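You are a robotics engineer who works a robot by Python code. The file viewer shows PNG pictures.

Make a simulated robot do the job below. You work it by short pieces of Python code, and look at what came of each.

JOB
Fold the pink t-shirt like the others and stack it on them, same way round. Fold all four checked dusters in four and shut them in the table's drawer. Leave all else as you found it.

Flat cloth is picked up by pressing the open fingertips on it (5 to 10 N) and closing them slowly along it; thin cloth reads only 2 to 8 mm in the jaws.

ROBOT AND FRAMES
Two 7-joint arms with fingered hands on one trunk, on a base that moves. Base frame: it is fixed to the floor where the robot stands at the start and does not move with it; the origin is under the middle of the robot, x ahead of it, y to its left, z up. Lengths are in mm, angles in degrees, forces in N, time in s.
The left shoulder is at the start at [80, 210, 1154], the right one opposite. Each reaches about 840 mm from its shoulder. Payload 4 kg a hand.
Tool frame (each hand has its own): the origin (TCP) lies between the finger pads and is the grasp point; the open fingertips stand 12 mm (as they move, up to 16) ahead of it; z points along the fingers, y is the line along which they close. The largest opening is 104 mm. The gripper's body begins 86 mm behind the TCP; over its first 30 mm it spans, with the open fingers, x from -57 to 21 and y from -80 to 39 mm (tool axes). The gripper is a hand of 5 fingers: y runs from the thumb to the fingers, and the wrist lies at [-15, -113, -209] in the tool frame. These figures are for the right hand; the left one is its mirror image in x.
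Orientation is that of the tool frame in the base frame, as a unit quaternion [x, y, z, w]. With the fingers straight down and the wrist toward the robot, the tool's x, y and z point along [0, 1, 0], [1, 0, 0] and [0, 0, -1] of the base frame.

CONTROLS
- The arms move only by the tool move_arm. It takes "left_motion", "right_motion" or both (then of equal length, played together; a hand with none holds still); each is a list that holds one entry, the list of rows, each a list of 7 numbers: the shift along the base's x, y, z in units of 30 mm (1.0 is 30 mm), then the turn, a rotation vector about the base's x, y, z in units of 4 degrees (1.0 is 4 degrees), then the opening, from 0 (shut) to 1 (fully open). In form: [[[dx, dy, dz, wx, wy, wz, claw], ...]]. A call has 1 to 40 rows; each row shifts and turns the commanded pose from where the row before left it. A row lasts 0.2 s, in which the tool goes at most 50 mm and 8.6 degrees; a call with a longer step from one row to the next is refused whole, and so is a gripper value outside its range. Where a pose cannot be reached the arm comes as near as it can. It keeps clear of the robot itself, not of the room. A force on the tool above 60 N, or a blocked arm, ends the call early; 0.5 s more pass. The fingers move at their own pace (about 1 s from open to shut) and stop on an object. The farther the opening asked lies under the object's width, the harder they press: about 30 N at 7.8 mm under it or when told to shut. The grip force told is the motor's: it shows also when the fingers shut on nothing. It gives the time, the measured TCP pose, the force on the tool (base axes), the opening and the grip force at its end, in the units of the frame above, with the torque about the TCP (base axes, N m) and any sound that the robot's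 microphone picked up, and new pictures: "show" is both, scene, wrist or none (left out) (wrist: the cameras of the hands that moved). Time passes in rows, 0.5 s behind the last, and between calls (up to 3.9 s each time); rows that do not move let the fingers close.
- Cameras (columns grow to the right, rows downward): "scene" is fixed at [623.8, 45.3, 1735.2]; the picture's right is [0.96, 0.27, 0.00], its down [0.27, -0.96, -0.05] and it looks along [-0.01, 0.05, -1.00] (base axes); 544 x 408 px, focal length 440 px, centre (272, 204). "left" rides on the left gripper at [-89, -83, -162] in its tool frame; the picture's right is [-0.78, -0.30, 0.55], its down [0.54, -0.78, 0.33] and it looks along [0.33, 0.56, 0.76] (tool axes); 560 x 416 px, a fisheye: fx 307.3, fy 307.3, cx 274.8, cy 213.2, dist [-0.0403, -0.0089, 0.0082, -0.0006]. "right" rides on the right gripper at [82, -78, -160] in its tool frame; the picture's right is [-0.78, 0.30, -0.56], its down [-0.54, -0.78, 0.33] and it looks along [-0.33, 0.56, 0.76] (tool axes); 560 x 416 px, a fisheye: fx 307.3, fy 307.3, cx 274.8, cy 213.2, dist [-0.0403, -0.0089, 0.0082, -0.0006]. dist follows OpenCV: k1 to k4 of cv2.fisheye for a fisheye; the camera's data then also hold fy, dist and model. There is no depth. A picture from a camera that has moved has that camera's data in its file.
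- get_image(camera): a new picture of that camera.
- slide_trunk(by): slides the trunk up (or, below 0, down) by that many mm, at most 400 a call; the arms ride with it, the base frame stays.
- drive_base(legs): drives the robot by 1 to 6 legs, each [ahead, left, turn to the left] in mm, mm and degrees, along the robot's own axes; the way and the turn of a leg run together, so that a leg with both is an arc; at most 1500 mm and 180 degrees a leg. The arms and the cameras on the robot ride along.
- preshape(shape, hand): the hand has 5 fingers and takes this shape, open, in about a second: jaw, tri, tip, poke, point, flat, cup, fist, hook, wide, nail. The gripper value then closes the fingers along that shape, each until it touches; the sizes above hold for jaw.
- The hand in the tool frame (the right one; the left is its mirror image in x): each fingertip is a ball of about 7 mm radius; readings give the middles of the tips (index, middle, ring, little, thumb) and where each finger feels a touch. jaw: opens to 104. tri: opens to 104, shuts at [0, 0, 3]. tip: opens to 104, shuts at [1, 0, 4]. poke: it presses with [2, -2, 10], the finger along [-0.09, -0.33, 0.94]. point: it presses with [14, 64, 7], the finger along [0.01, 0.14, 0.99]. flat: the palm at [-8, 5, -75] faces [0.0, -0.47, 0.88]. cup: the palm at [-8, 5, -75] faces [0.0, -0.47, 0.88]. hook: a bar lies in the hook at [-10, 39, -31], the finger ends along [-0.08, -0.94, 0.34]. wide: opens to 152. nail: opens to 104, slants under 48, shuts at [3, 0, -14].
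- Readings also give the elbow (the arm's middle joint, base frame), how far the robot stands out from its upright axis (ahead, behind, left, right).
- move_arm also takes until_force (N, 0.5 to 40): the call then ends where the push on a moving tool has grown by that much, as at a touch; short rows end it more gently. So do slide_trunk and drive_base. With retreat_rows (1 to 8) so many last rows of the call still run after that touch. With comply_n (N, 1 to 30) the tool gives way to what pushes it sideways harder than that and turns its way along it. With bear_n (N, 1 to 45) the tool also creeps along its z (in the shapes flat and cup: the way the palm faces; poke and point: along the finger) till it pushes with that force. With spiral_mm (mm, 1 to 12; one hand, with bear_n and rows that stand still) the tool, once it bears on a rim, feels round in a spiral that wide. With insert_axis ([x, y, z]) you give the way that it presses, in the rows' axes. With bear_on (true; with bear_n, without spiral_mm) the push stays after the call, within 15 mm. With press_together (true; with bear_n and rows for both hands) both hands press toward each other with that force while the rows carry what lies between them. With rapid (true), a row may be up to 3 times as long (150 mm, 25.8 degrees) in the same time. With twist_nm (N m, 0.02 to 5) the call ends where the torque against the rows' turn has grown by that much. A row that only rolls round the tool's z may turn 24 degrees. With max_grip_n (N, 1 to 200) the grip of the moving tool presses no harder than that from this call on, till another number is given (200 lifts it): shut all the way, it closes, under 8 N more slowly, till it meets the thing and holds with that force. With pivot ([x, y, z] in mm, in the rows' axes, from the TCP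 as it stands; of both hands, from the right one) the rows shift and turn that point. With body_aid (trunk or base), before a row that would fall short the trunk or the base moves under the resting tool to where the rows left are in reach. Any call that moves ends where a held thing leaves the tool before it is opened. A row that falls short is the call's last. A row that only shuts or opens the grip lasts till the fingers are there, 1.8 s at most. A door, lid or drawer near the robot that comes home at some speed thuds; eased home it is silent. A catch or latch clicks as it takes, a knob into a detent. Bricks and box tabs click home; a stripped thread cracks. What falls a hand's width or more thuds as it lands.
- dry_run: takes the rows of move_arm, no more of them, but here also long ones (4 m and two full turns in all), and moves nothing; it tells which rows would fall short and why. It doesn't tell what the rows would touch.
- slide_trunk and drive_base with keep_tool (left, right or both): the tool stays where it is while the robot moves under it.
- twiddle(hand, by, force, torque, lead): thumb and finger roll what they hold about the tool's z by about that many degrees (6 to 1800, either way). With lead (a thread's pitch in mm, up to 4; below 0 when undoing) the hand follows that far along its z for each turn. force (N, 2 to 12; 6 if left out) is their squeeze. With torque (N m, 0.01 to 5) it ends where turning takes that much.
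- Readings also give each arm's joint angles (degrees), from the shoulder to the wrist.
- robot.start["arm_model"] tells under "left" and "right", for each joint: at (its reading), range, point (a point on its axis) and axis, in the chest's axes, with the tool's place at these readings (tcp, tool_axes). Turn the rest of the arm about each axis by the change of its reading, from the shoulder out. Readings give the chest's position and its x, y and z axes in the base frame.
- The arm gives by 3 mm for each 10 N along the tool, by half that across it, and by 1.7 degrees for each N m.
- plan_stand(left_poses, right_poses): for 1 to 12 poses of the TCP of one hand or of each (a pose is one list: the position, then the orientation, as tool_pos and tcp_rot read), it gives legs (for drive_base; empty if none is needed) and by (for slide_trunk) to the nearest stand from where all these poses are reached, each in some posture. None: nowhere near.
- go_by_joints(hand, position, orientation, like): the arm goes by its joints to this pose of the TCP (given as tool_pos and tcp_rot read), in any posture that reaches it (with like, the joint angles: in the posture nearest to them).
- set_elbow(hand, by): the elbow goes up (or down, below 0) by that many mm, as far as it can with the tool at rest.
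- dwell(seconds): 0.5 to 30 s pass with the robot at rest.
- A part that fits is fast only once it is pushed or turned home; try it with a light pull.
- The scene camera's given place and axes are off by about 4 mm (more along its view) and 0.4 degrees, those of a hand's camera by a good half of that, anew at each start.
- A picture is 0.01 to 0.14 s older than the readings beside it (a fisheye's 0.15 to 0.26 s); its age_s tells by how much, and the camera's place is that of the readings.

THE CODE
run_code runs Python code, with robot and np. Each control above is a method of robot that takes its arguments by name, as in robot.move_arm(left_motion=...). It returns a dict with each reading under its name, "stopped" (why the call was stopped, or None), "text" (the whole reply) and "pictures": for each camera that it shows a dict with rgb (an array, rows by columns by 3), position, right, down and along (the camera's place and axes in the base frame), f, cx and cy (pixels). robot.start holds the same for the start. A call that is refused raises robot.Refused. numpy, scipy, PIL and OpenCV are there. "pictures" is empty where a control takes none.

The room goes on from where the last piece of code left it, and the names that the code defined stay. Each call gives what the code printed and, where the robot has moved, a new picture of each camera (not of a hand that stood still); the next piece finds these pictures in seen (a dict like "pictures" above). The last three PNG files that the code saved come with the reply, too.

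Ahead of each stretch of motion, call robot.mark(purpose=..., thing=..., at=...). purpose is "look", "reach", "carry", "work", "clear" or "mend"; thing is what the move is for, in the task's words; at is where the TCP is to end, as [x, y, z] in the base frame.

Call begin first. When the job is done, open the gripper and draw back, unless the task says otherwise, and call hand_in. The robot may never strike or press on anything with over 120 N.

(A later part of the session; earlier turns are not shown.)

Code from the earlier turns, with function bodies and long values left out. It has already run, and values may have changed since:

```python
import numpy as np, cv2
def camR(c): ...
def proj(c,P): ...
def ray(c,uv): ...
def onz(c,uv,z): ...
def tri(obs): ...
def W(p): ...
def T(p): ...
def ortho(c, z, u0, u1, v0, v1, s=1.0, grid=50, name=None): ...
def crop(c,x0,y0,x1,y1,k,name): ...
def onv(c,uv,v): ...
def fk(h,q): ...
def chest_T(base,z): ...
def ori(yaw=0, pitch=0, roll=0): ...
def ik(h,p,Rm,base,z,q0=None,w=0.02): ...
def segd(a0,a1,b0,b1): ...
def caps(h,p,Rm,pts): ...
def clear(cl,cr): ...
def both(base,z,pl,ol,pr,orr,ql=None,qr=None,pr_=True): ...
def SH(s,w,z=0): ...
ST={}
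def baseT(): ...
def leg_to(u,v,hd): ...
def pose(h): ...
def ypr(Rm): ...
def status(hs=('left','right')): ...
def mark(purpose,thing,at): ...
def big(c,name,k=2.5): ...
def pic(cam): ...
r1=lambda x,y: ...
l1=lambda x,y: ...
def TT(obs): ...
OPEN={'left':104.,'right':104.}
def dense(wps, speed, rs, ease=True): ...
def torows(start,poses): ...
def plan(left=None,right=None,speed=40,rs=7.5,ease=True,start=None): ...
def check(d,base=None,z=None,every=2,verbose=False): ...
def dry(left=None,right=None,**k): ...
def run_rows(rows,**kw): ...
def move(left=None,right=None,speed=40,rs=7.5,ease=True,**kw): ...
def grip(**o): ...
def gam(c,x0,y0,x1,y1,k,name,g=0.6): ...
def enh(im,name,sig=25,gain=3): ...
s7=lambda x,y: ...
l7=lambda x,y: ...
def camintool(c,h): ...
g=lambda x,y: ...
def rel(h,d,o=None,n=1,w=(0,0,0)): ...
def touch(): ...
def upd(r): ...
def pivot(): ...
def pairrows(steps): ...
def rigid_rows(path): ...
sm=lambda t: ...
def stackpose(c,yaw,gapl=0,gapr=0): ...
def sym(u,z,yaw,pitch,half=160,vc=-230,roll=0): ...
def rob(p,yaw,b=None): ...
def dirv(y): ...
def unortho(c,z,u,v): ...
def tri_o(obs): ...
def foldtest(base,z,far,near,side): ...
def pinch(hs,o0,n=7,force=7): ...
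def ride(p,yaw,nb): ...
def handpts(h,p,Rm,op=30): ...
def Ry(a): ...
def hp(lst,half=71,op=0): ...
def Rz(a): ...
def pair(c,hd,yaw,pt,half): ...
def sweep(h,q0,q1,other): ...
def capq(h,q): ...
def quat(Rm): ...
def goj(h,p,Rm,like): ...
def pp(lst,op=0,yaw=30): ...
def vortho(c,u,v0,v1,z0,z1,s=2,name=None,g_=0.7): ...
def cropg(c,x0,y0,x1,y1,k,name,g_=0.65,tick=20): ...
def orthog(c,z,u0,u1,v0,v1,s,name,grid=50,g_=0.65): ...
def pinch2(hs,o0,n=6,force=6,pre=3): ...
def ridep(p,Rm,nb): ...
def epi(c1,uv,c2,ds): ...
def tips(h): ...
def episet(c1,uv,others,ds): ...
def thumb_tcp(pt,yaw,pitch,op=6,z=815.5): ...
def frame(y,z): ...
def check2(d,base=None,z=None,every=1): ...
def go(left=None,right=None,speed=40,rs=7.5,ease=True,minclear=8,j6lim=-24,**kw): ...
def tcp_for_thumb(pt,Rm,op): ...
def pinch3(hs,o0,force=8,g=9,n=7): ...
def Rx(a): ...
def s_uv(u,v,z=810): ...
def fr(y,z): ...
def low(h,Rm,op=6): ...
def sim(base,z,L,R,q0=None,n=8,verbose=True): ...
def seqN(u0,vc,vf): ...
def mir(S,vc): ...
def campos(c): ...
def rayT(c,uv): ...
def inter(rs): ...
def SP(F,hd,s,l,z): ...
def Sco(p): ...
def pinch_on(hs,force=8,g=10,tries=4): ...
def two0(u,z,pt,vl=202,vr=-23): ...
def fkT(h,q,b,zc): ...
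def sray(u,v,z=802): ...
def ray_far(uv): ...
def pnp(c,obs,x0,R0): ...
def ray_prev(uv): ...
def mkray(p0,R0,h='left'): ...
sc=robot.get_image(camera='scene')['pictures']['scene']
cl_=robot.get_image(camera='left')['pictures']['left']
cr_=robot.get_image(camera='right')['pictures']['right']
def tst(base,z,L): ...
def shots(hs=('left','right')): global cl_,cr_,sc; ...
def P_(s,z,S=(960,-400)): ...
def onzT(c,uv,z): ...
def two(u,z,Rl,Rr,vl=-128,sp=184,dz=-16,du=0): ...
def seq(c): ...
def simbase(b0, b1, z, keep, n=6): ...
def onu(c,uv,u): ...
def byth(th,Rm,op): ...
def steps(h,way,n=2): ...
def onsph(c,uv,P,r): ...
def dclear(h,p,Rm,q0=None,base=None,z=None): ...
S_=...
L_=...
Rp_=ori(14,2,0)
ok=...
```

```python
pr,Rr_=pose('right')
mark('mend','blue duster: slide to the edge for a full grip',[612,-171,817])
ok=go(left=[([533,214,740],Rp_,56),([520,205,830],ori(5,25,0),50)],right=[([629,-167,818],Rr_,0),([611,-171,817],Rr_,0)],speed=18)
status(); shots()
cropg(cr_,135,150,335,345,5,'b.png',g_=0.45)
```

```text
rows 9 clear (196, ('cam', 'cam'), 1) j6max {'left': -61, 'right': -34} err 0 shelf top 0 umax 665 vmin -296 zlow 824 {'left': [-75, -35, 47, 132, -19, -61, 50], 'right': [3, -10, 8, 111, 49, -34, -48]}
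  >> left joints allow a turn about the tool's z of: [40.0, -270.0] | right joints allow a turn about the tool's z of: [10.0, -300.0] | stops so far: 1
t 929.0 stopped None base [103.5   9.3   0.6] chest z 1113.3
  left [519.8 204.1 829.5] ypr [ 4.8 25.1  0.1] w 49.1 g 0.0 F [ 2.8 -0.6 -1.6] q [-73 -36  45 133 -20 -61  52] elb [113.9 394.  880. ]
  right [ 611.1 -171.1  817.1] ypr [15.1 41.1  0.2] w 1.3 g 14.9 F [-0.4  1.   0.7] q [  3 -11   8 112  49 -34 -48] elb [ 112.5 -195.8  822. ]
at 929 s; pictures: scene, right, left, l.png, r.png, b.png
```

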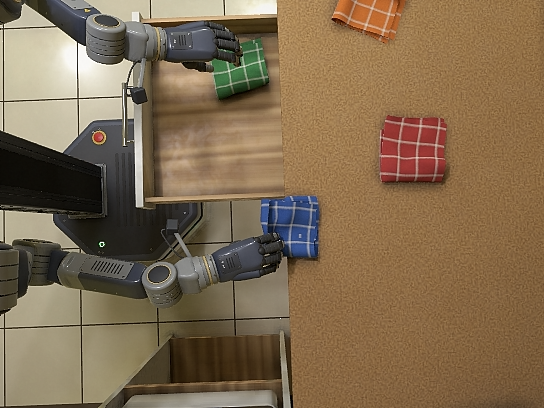

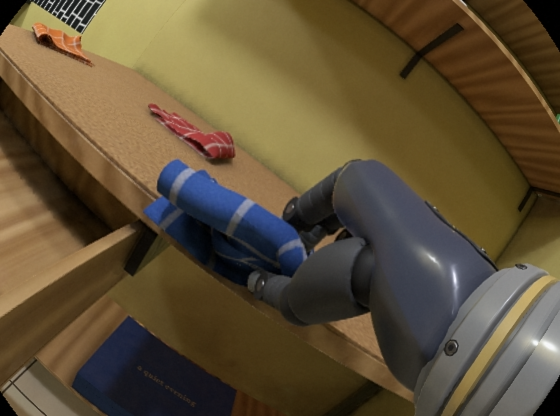

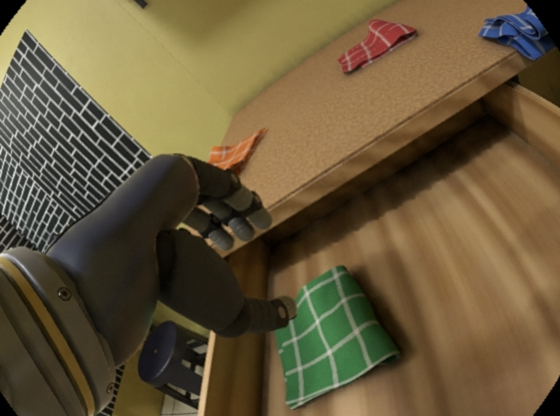

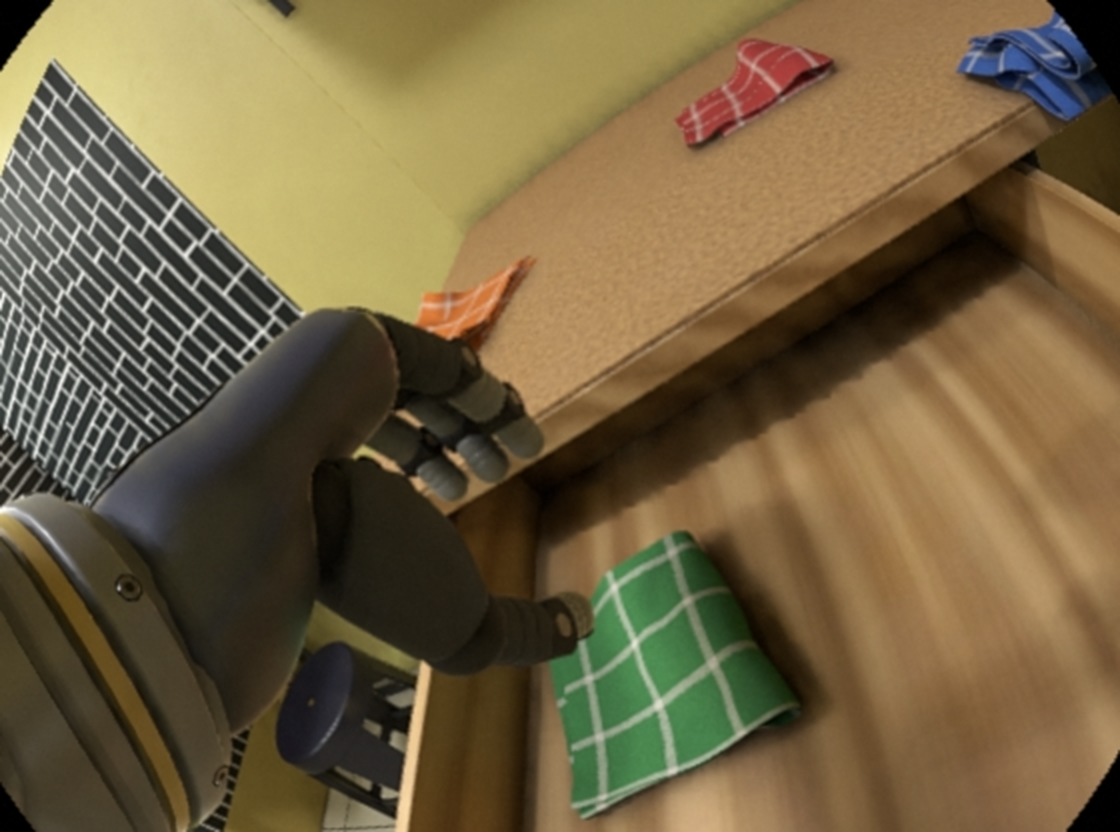

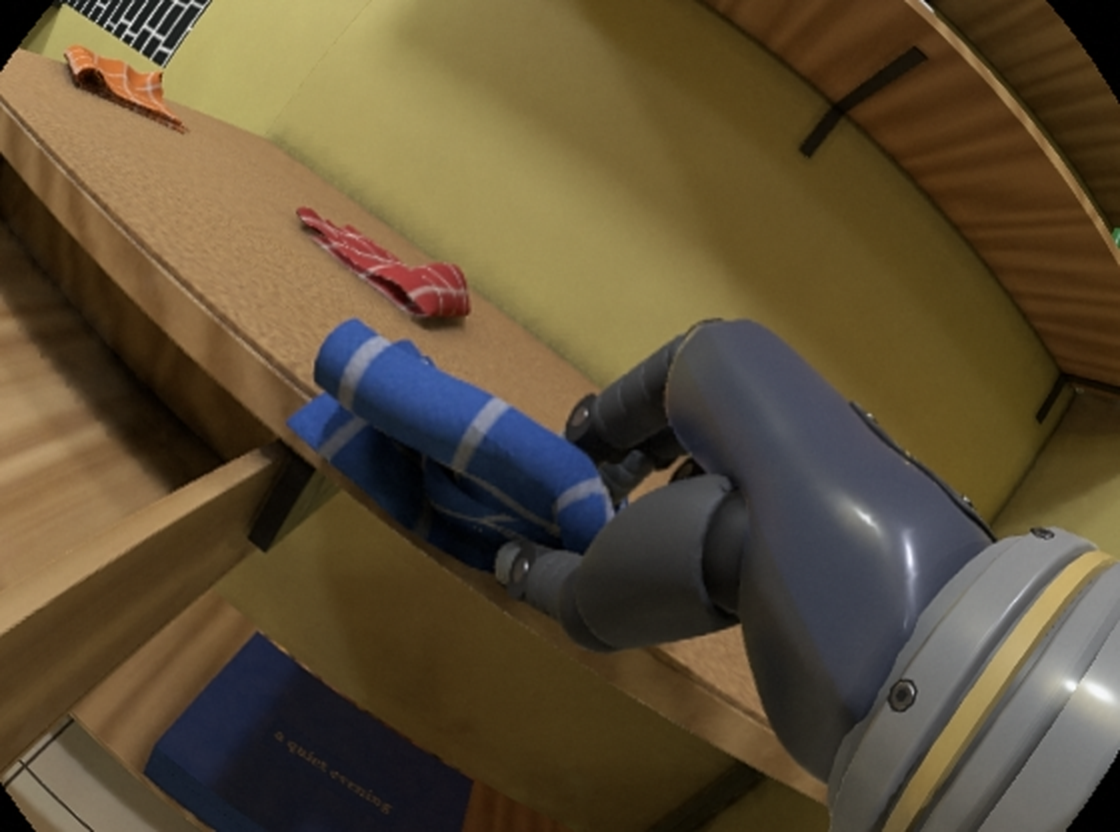

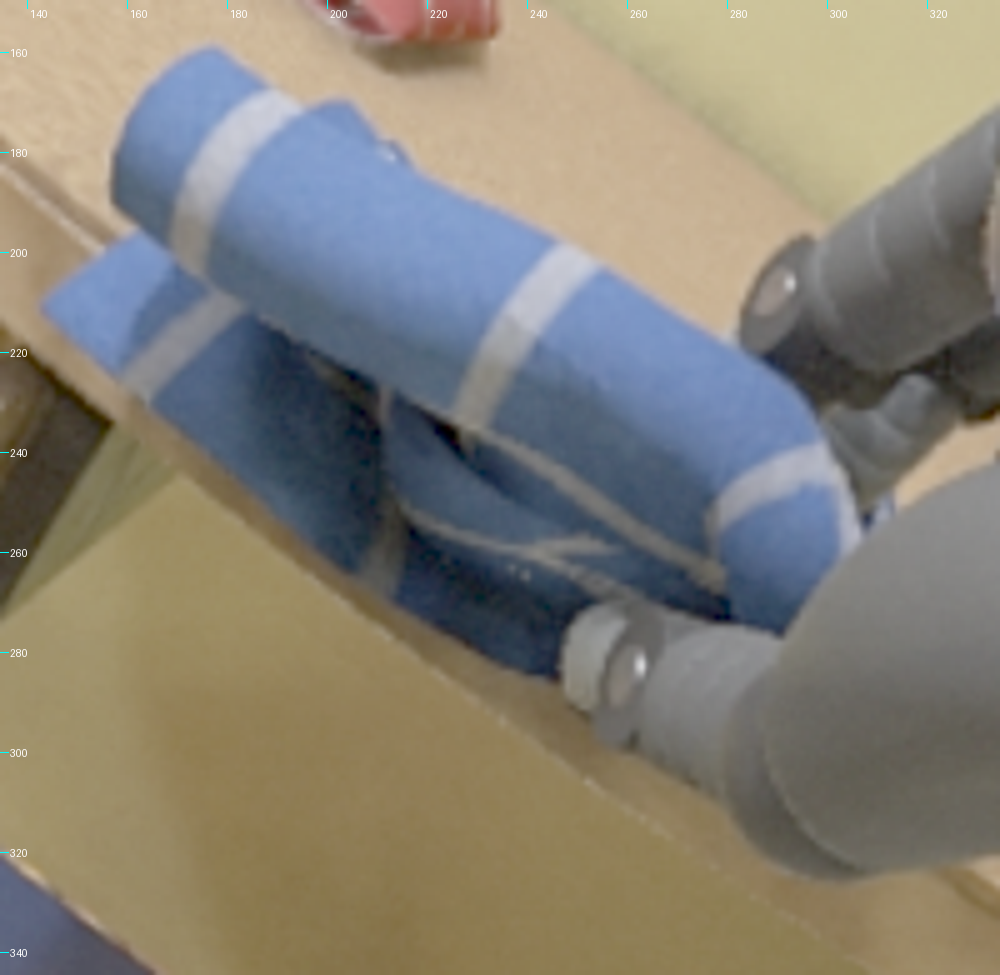

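```python
print(inter([rayT(cr_,(143,211)),rayT(cl_,(533,60))]))
for uv in [(143,211),(162,229),(209,268),(230,281),(245,285)]: print([onzT(cr_,uv,z) for z in (790,796,802)])
print(inter([rayT(cr_,(177,159)),rayT(sc,(265,200.5))]))
cropg(cl_,470,0,560,70,10,'a.png',g_=0.6); cropg(sc,250,185,330,270,10,'b.png',g_=0.6)
```

```text
(array([607.9, -81. , 795.9]), [0.0, 0.0])
[array([619.5, -77.5, 790. ]), array([607.9, -81. , 796. ]), array([596.2, -84.5, 802. ])]
[array([617.2, -96.6, 790. ]), array([605.7, -99. , 796. ]), array([ 594.2, -101.3,  802. ])]
[array([ 615.3, -138.2,  790. ]), array([ 603.9, -137.9,  796. ]), array([ 592.5, -137.7,  802. ])]
[array([ 618.5, -154.9,  790. ]), array([ 606.9, -153.6,  796. ]), array([ 595.3, -152.3,  802. ])]
[array([ 627.4, -166. ,  790. ]), array([ 615.2, -164. ,  796. ]), array([ 603.1, -162. ,  802. ])]
(array([594.7, -89.1, 841.6]), [3.2, 3.2])
at 929 s; pictures: a.png, b.png
```

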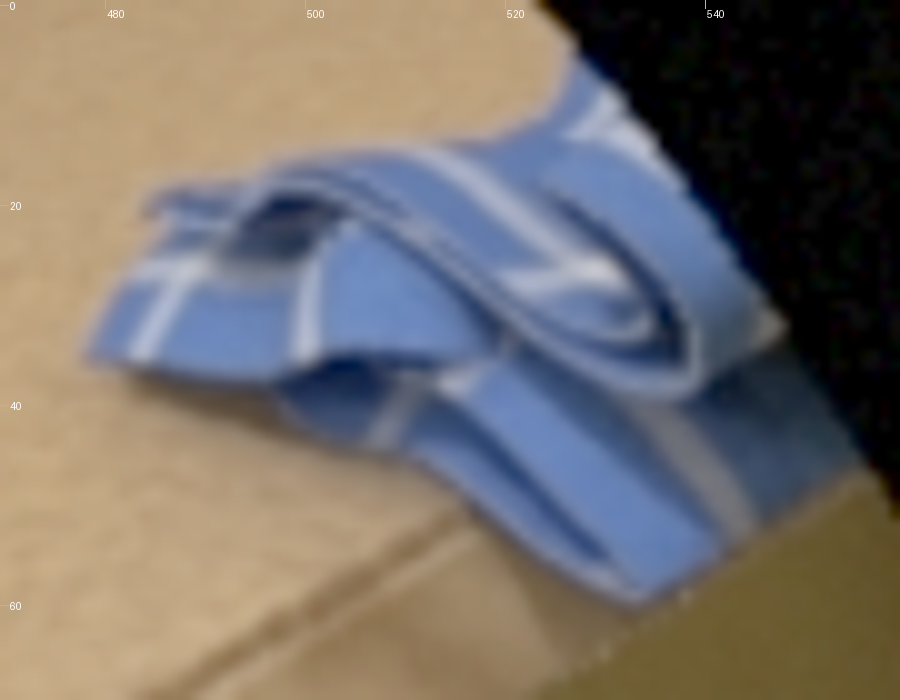

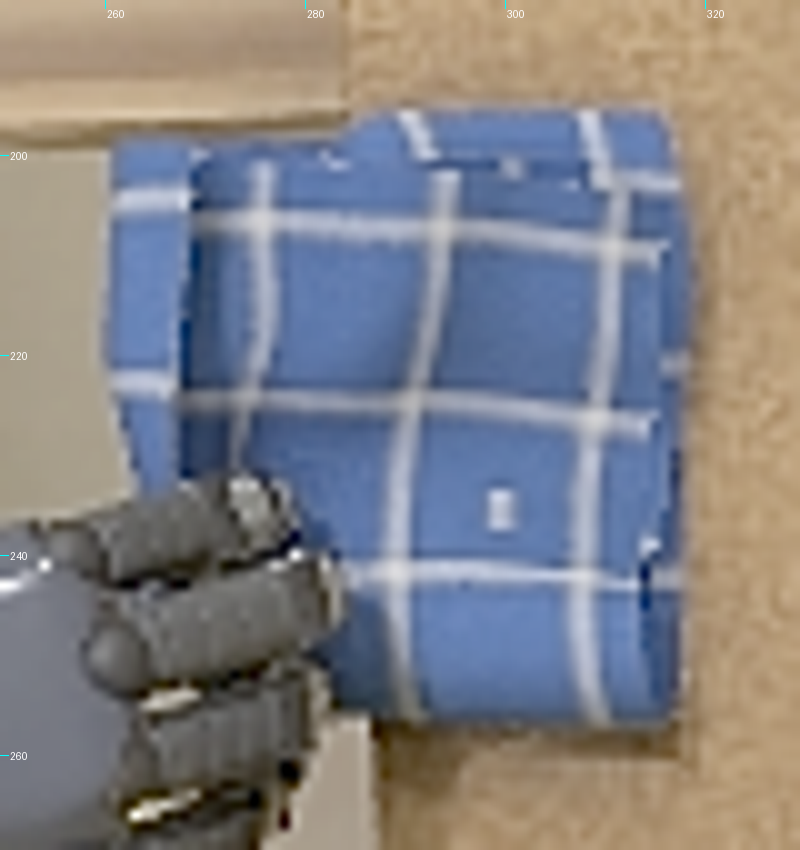

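```python
way=[byth([594,-163,806],Rr_,30),byth([593,-154,784],Rr_,58),byth([617,-151,781],Rr_,62),byth([623,-150,792],Rr_,42),byth([625,-150,803],Rr_,20),byth([627,-150,809],Rr_,4)]
print([np.round(x[0]) for x in way])
mark('mend','blue duster: grip both halves',way[-1][0])
rr=rel('right',[0,0,0],12,1); OPEN['right']=12
rr+=steps('right',way,2)+rel('right',[0,0,0],0,4)
d=robot.dry_run(right_motion=[rr]); print(d['text'][:60])
upd(robot.move_arm(right_motion=[rr],max_grip_n=15)); OPEN['right']=0
status(['right']); print(ST['right_fingertips']); shots(['right'])
cropg(cr_,135,150,335,345,5,'b.png',g_=0.45); cropg(cl_,470,0,560,70,10,'a.png',g_=0.6)
```

```text
[array([ 608., -159.,  823.]), array([ 618., -147.,  810.]), array([ 643., -144.,  809.]), array([ 642., -145.,  813.]), array([ 636., -147.,  817.]), array([ 632., -149.,  818.])]
every row is in reach
right fingertips at the last pose, as 
t 933.6 stopped None base [103.5   9.3   0.6] chest z 1113.3
  right [ 632.  -148.2  818. ] ypr [15.1 41.1  0.2] w 0.0 g 14.7 F [-2.8 -1.4  0.7] q [  2  -7   3 109  40 -31 -40] elb [ 132.5 -199.   818. ]
[[7.6, 2.8, 4.2], [-10.9, 3.0, 5.2], [-28.4, 0.7, 1.2], [-42.1, 0.6, -12.3], [0.9, -15.1, 4.8]]
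at 934 s; pictures: scene, right, r.png, b.png, a.png
```

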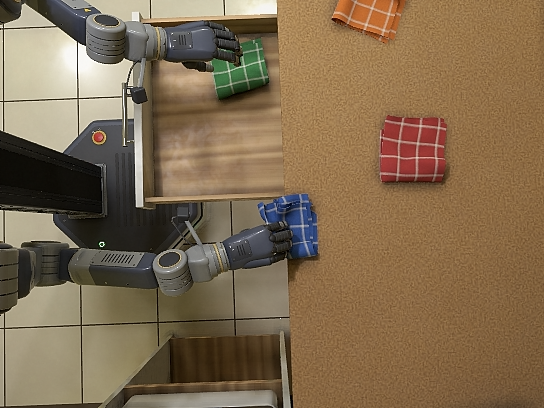

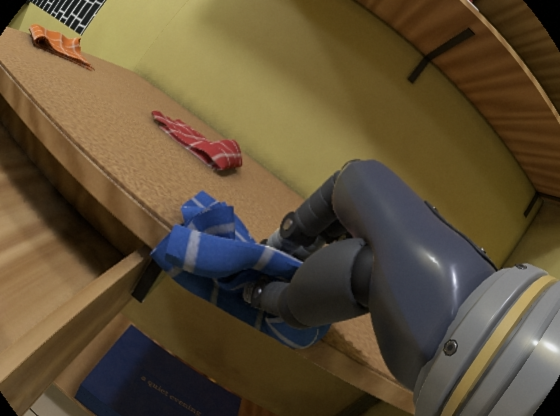

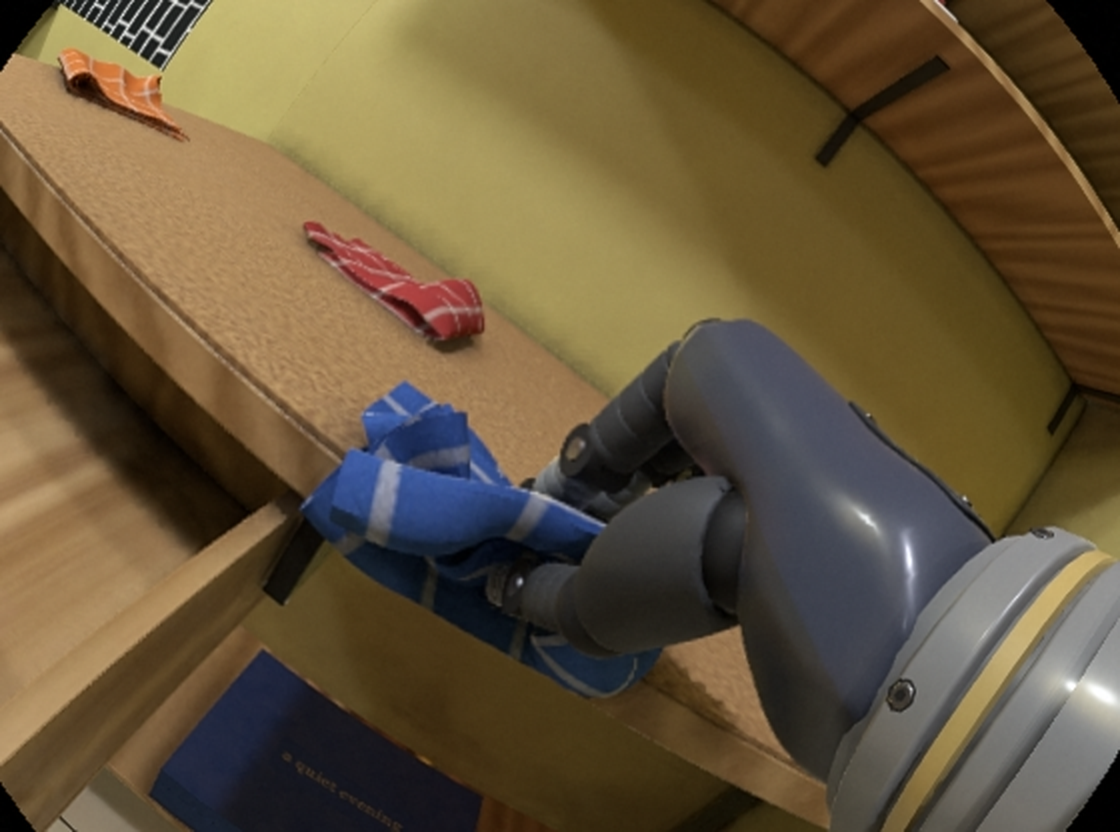

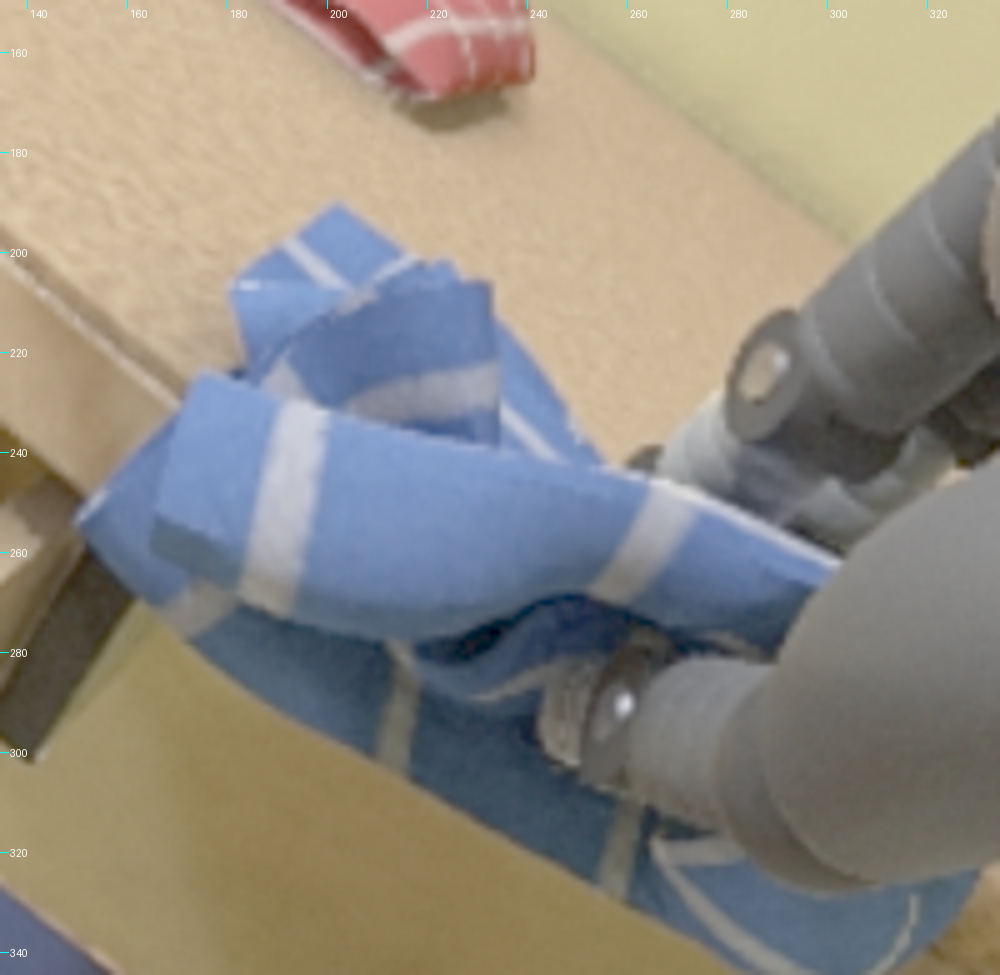

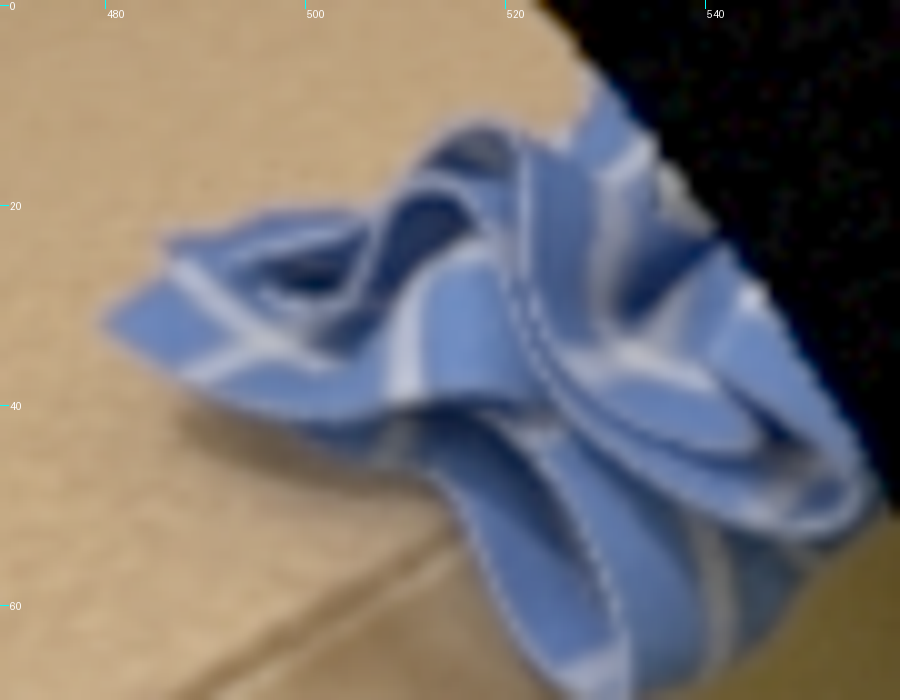

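```python
mark('mend','blue duster: back onto the table',[680,-148,826])
ok=go(right=[([645,-148,826],Rr_,0),([680,-148,826],Rr_,0)],speed=10)
status(['right']); shots(['right'])
cropg(cr_,135,150,335,345,5,'b.png',g_=0.45); cropg(cl_,440,0,560,70,8,'a.png',g_=0.6)
```

```text
rows 7 clear (189, ('cam', 'cam'), 0) j6max {'right': -32} err 0 shelf top 0 umax 710 vmin -273 zlow 828 {'right': [2, 4, 3, 101, 37, -33, -36]}
  >> right joints allow a turn about the tool's z of: [0.0, -290.0] | stops so far: 1
t 935.5 stopped None base [103.5   9.3   0.6] chest z 1113.3
  right [ 680.2 -147.6  825.7] ypr [15.1 41.   0.2] w 0.0 g 15.1 F [-2.1 -1.   0.8] q [  2   3   3 102  36 -33 -36] elb [ 184.4 -201.   813. ]
at 936 s; pictures: scene, right, r.png, b.png, a.png
```

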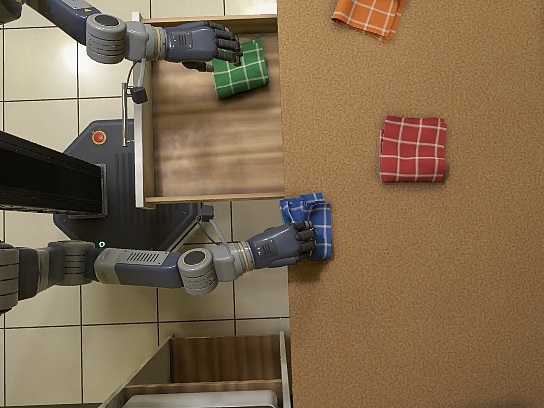

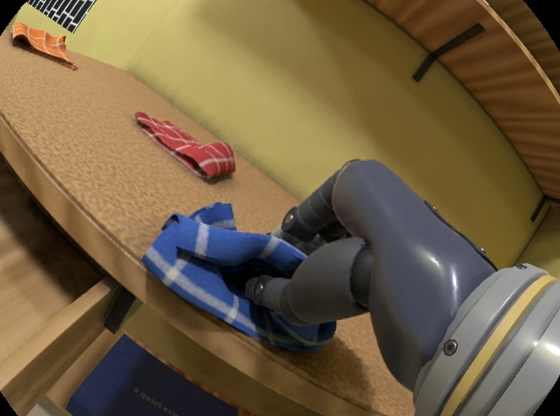

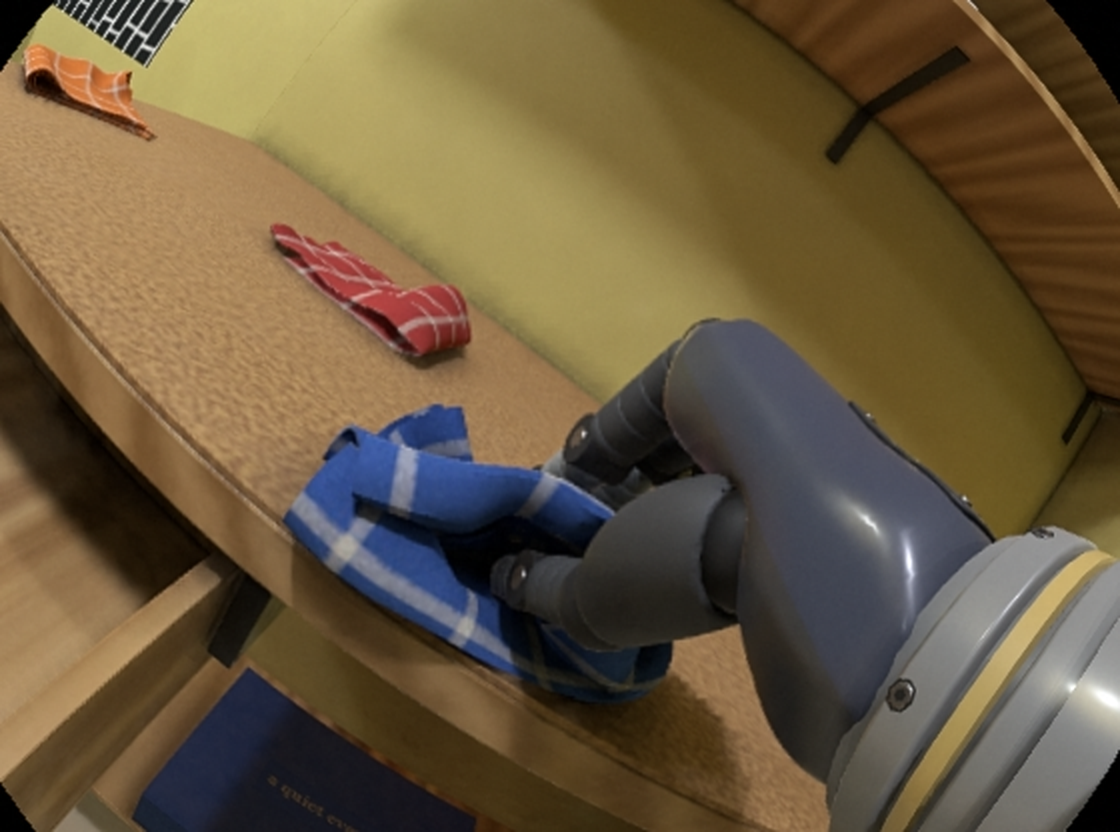

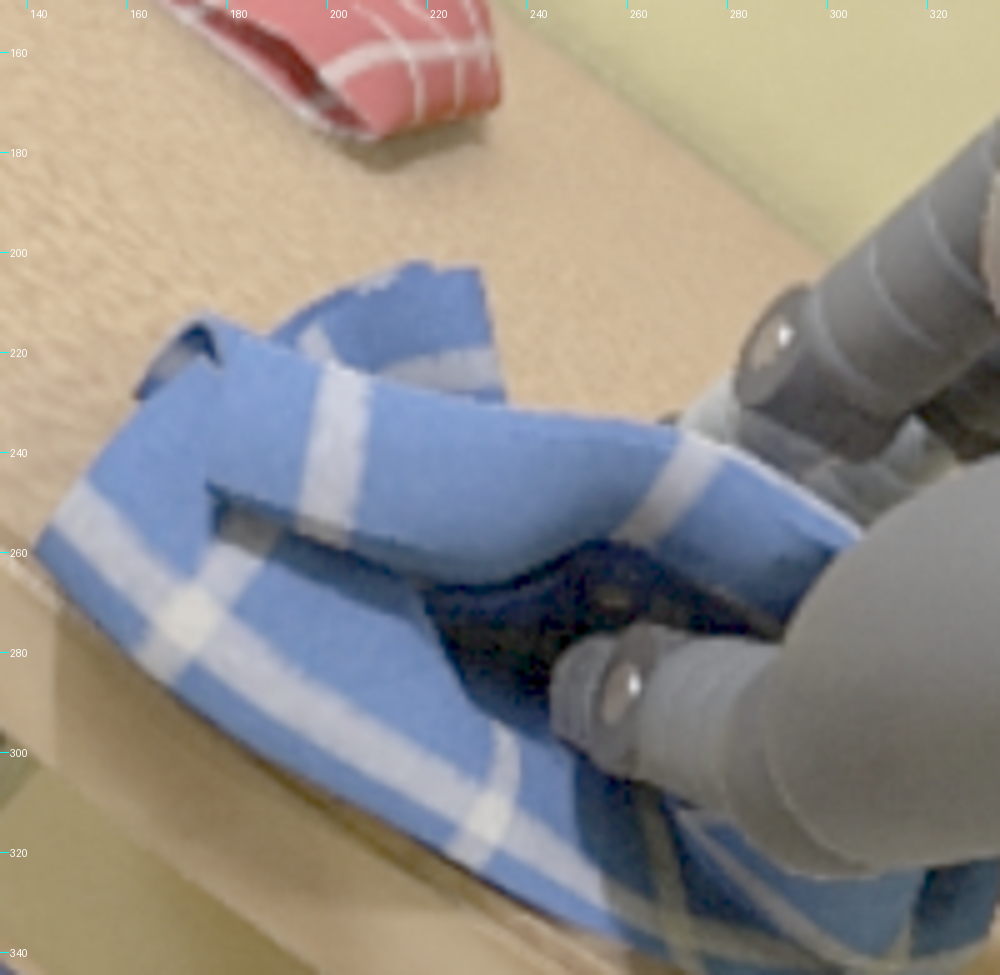

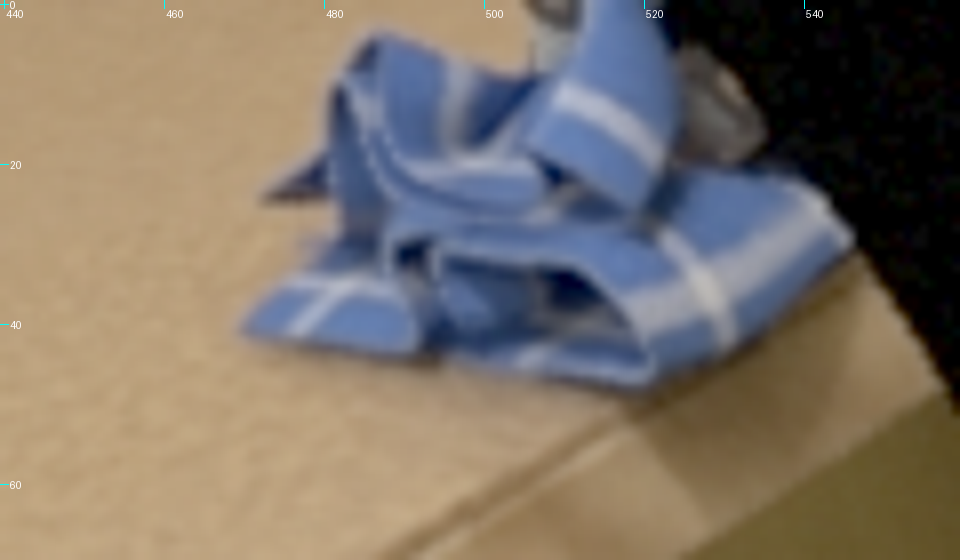

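```python
mark('clear','blue duster',[690,-220,885])
th=np.array([676,-149,817.])
rr=steps('right',[byth(th,Rr_,16),byth(th+[-2,0,1],Rr_,36)],2)+rel('right',[0,0,0],36,1)
upd(robot.move_arm(right_motion=[rr])); OPEN['right']=36
ok=go(right=[byth([640,-153,826],Rr_,38),byth([612,-160,850],Rr_,38),([645,-195,900],ori(45,22,0),38),([690,-222,885],ori(86,3,0),40)],speed=24)
status(['right']); shots(['right'])
orthog(cr_,815,590,790,-260,-40,4,'a.png',grid=20); cropg(cl_,440,0,560,70,8,'b.png',g_=0.6)
```

```text
rows 15 clear (188, ('cam', 'cam'), 2) j6max {'right': -35} err 0 shelf top 0 umax 750 vmin -410 zlow 846 {'right': [20, 64, -8, 47, 50, -111, -83]}
  >> right joints allow a turn about the tool's z of: [220.0, -40.0] | stops so far: 1
t 940.4 stopped None base [103.5   9.3   0.6] chest z 1113.3
  right [ 690.1 -222.3  885. ] ypr [85.9  3.  -0. ] w 39.1 g 0.0 F [-3.3 -3.2 -0.1] q [  19   63   -6   50   50 -113  -82] elb [ 431.1 -286.5  958. ]
at 940 s; pictures: scene, right, r.png, a.png, b.png
```

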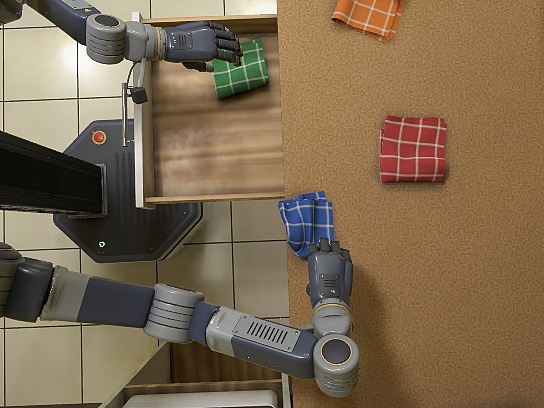

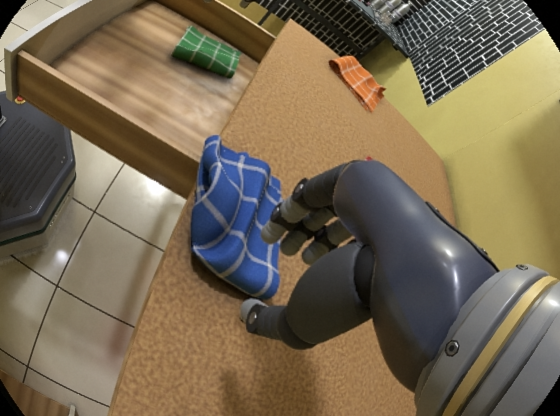

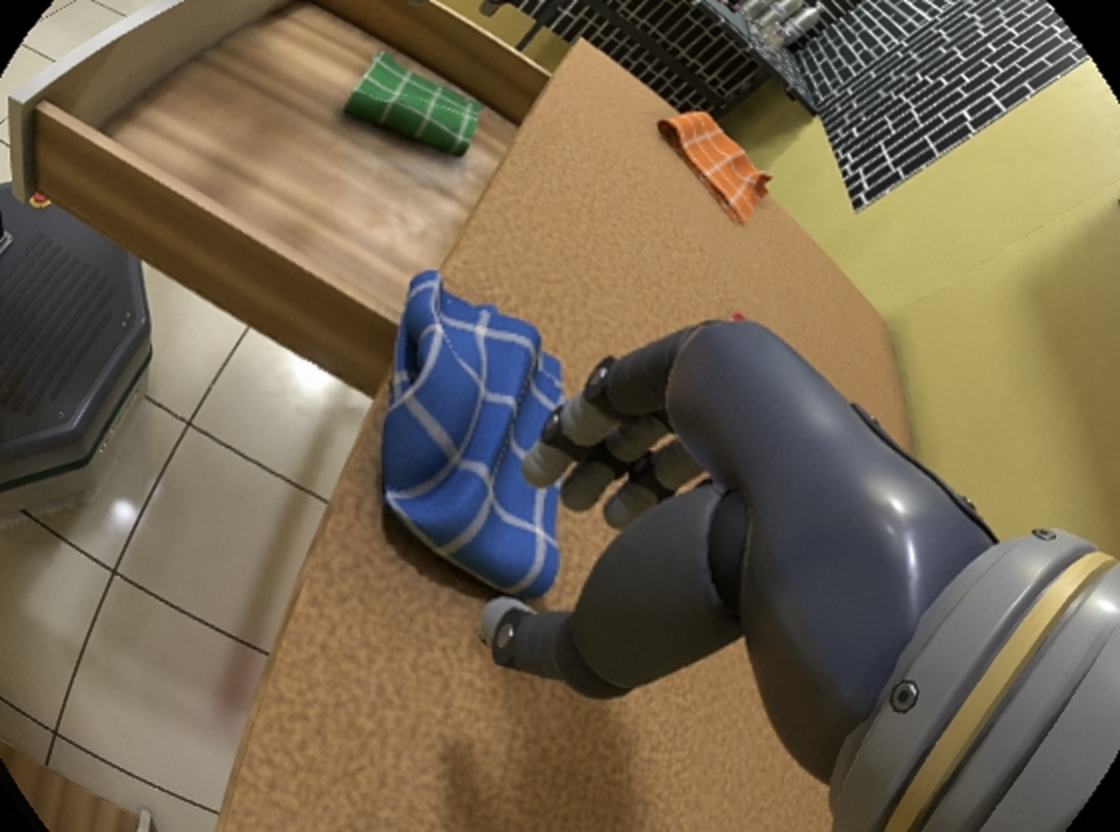

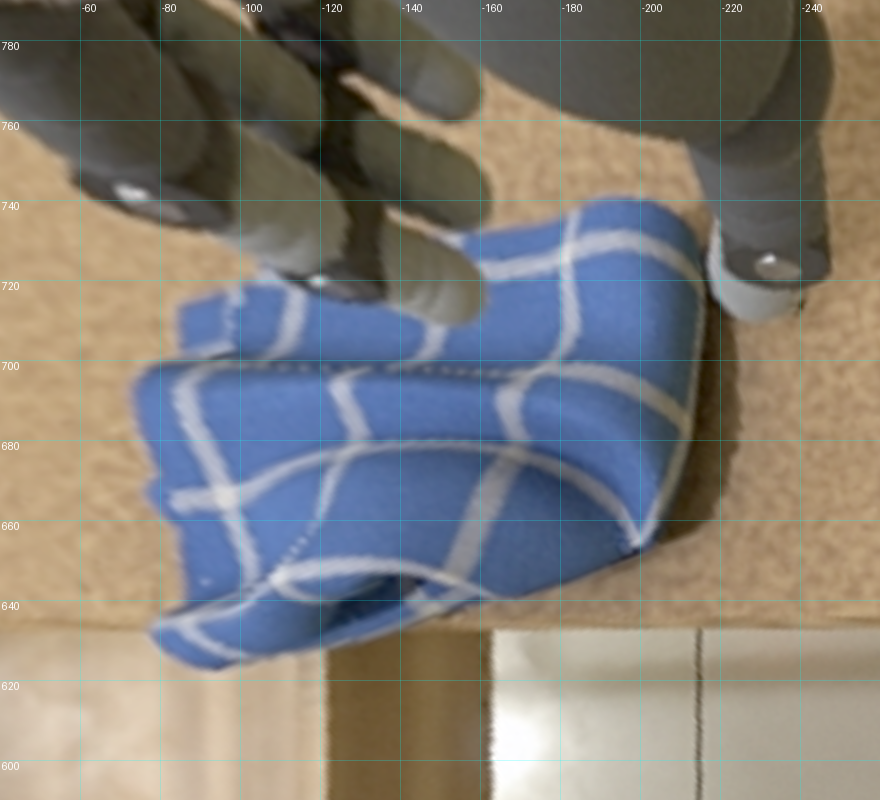

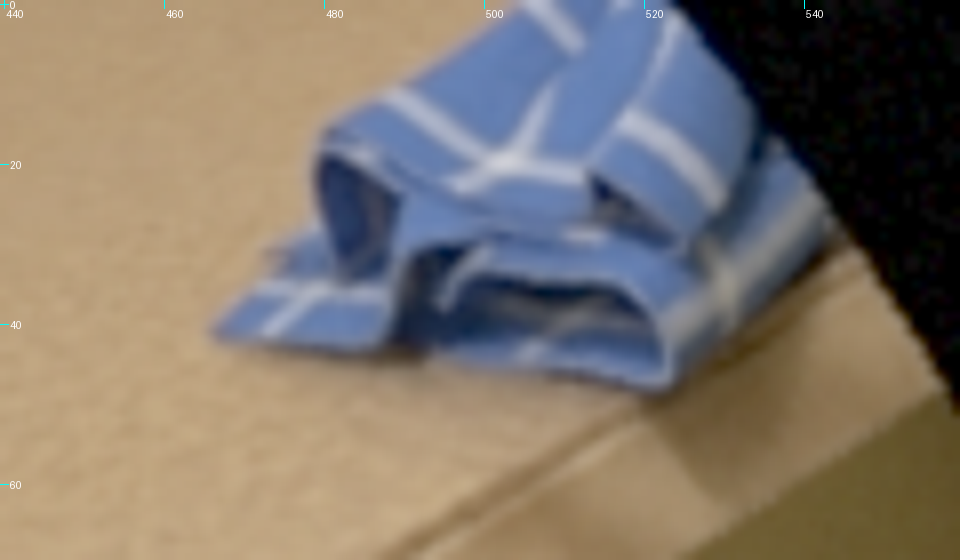

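```python
cropg(cr_,175,120,305,315,5,'a.png',g_=0.6); cropg(sc,265,180,350,270,10,'b.png',g_=0.6); cropg(cl_,455,0,555,60,10,'c.png',g_=0.6)
```

```text
at 940 s; pictures: a.png, b.png, c.png
```

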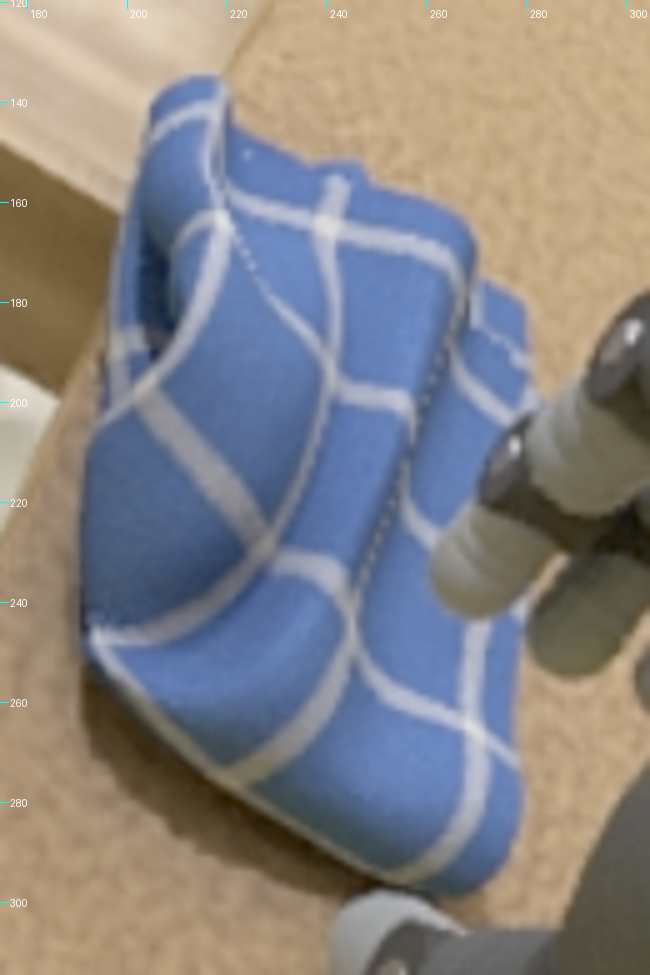

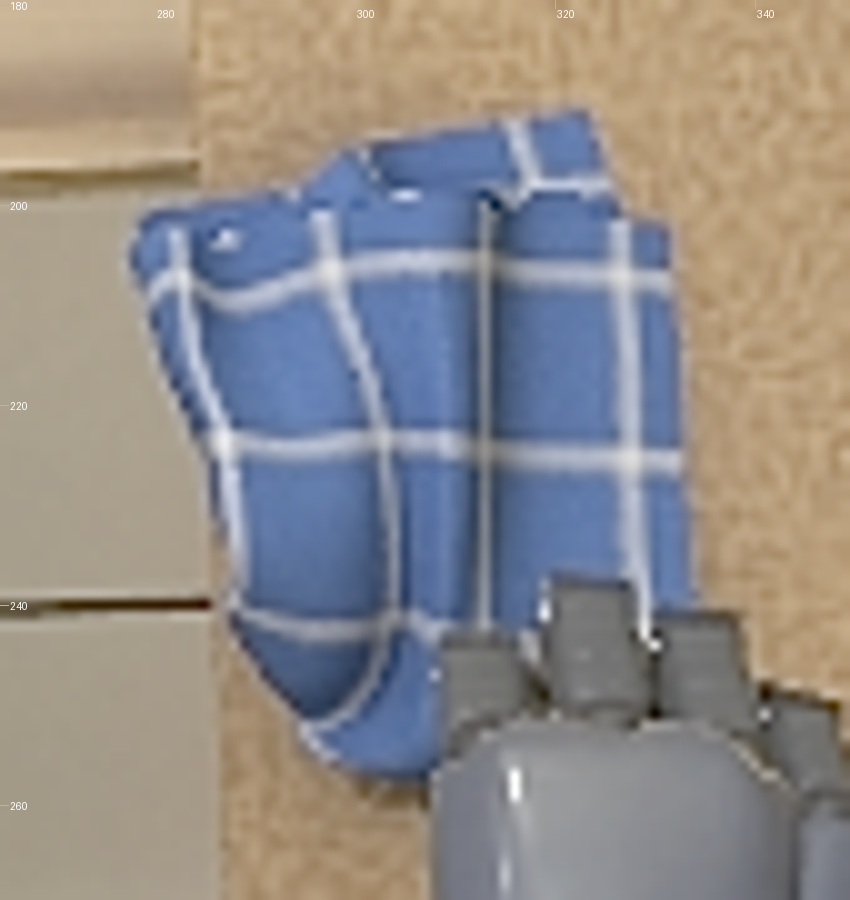

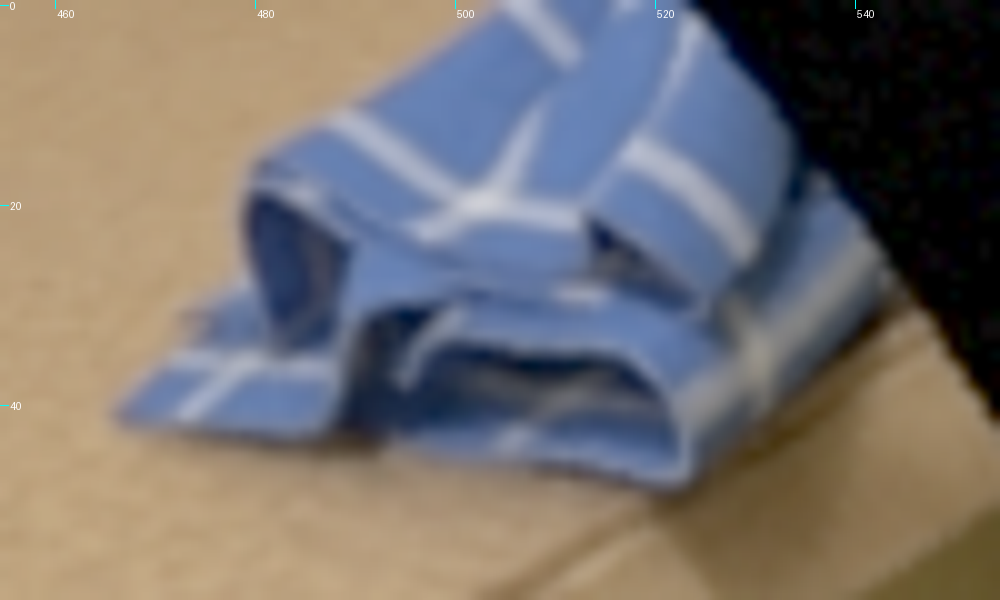

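```python
PP={'A1':((219.4,163.6),(283.3,207.5)),'A2':((203.6,199),(287.8,224.2)),'B1':((241,165.6),(298,206.8)),'B2':((240.6,197),(303.7,224)),'B3':((227.4,230.4),(304.2,242.2)),'B4':((194.4,247.6),(296,253.5)),'C1':((267.6,176),(313.7,206.8)),'C3':((245.4,244),(313.4,244)),'D3':((270,266),(329.5,245))}
for k,(a,b) in PP.items(): print(k,inter([rayT(cr_,a),rayT(sc,b)]))
print('A1',inter([rayT(cr_,(219.4,163.6)),rayT(cl_,(518,15))]),'B1',inter([rayT(cr_,(241,165.6)),rayT(cl_,(503,20))]))
```

```text
A1 (array([ 639.6, -107.9,  814.6]), [6.6, 6.6])
A2 (array([ 645.5, -142.7,  799.2]), [3.9, 3.9])
B1 (array([ 663.5, -106.9,  826.4]), [0.4, 0.4])
B2 (array([ 673.1, -142.8,  830.6]), [0.1, 0.1])
B3 (array([ 672.1, -179.9,  831.5]), [0.5, 0.5])
B4 (array([ 654.5, -202.8,  821.3]), [1.0, 1.0])
C1 (array([ 692.6, -107.6,  834.2]), [2.4, 2.4])
C3 (array([ 690.5, -184.1,  833.1]), [0.7, 0.7])
D3 (array([ 724. , -187.2,  823.5]), [1.5, 1.5])
A1 (array([ 645.9, -115.7,  824.9]), [2.3, 2.3]) B1 (array([ 665.4, -102.6,  821.9]), [0.3, 0.3])
at 940 s; pictures: none, as the robot has not moved
```

```python
Rs=ori(86,6.5,0)
tp=byth([697,-225,806],Rs,37)[0]; print(tp)
mark('reach','blue duster: spine',tp)
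ok=go(right=[(tp+[0,-2,32],Rs,37)],speed=18)
if ok: ok=go(right=[(tp+[0,0,-4],Rs,37)],speed=5,ease=False,until_force=5)
status(['right']); p,Rm=pose('right'); print([np.round(p+Rm@np.array(t)) for t in ST['right_fingertips']], ST.get('right_touch'))
shots(['right']); cropg(cr_,135,150,335,345,5,'b.png',g_=0.5)
```

```text
[ 698.8 -199.6  811.9]
rows 4 clear (282, ('cam', 'up'), 3) j6max {'right': -106} err 0 shelf top 0 umax 759 vmin -398 zlow 860 {'right': [18, 61, -6, 42, 50, -106, -87]}
  >> right joints allow a turn about the tool's z of: [220.0, -40.0] | stops so far: 1
rows 8 clear (280, ('cam', 'up'), 6) j6max {'right': -102} err 0 shelf top 0 umax 759 vmin -390 zlow 824 {'right': [17, 58, -6, 40, 49, -102, -91]}
  >> right joints allow a turn about the tool's z of: [230.0, -30.0] | stops so far: 1 | stopped in row 8 (right hand): the force on the tool changed by as much as was asked; the commanded pose now lies on the row's line, as far along as the tool got
t 943.8 stopped stopped in row 8 (right hand): the force on the tool changed by as much as was asked; the commanded pose now lies on the row's line, as far along as the tool got base [103.6   9.3   0.6] chest z 1113.2
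  right [ 699.  -199.7  815.4] ypr [86.2  6.8 -0. ] w 37.7 g 0.1 F [-0.7  1.8 -1.1] q [  18   58   -6   43   50 -104  -89] elb [ 419.2 -274.3  935. ]
[array([ 695., -175.,  815.]), array([ 713., -174.,  815.]), array([ 728., -175.,  819.]), array([ 742., -177.,  831.]), array([ 697., -226.,  809.])] None
at 944 s; pictures: scene, right, s.png, r.png, b.png
```

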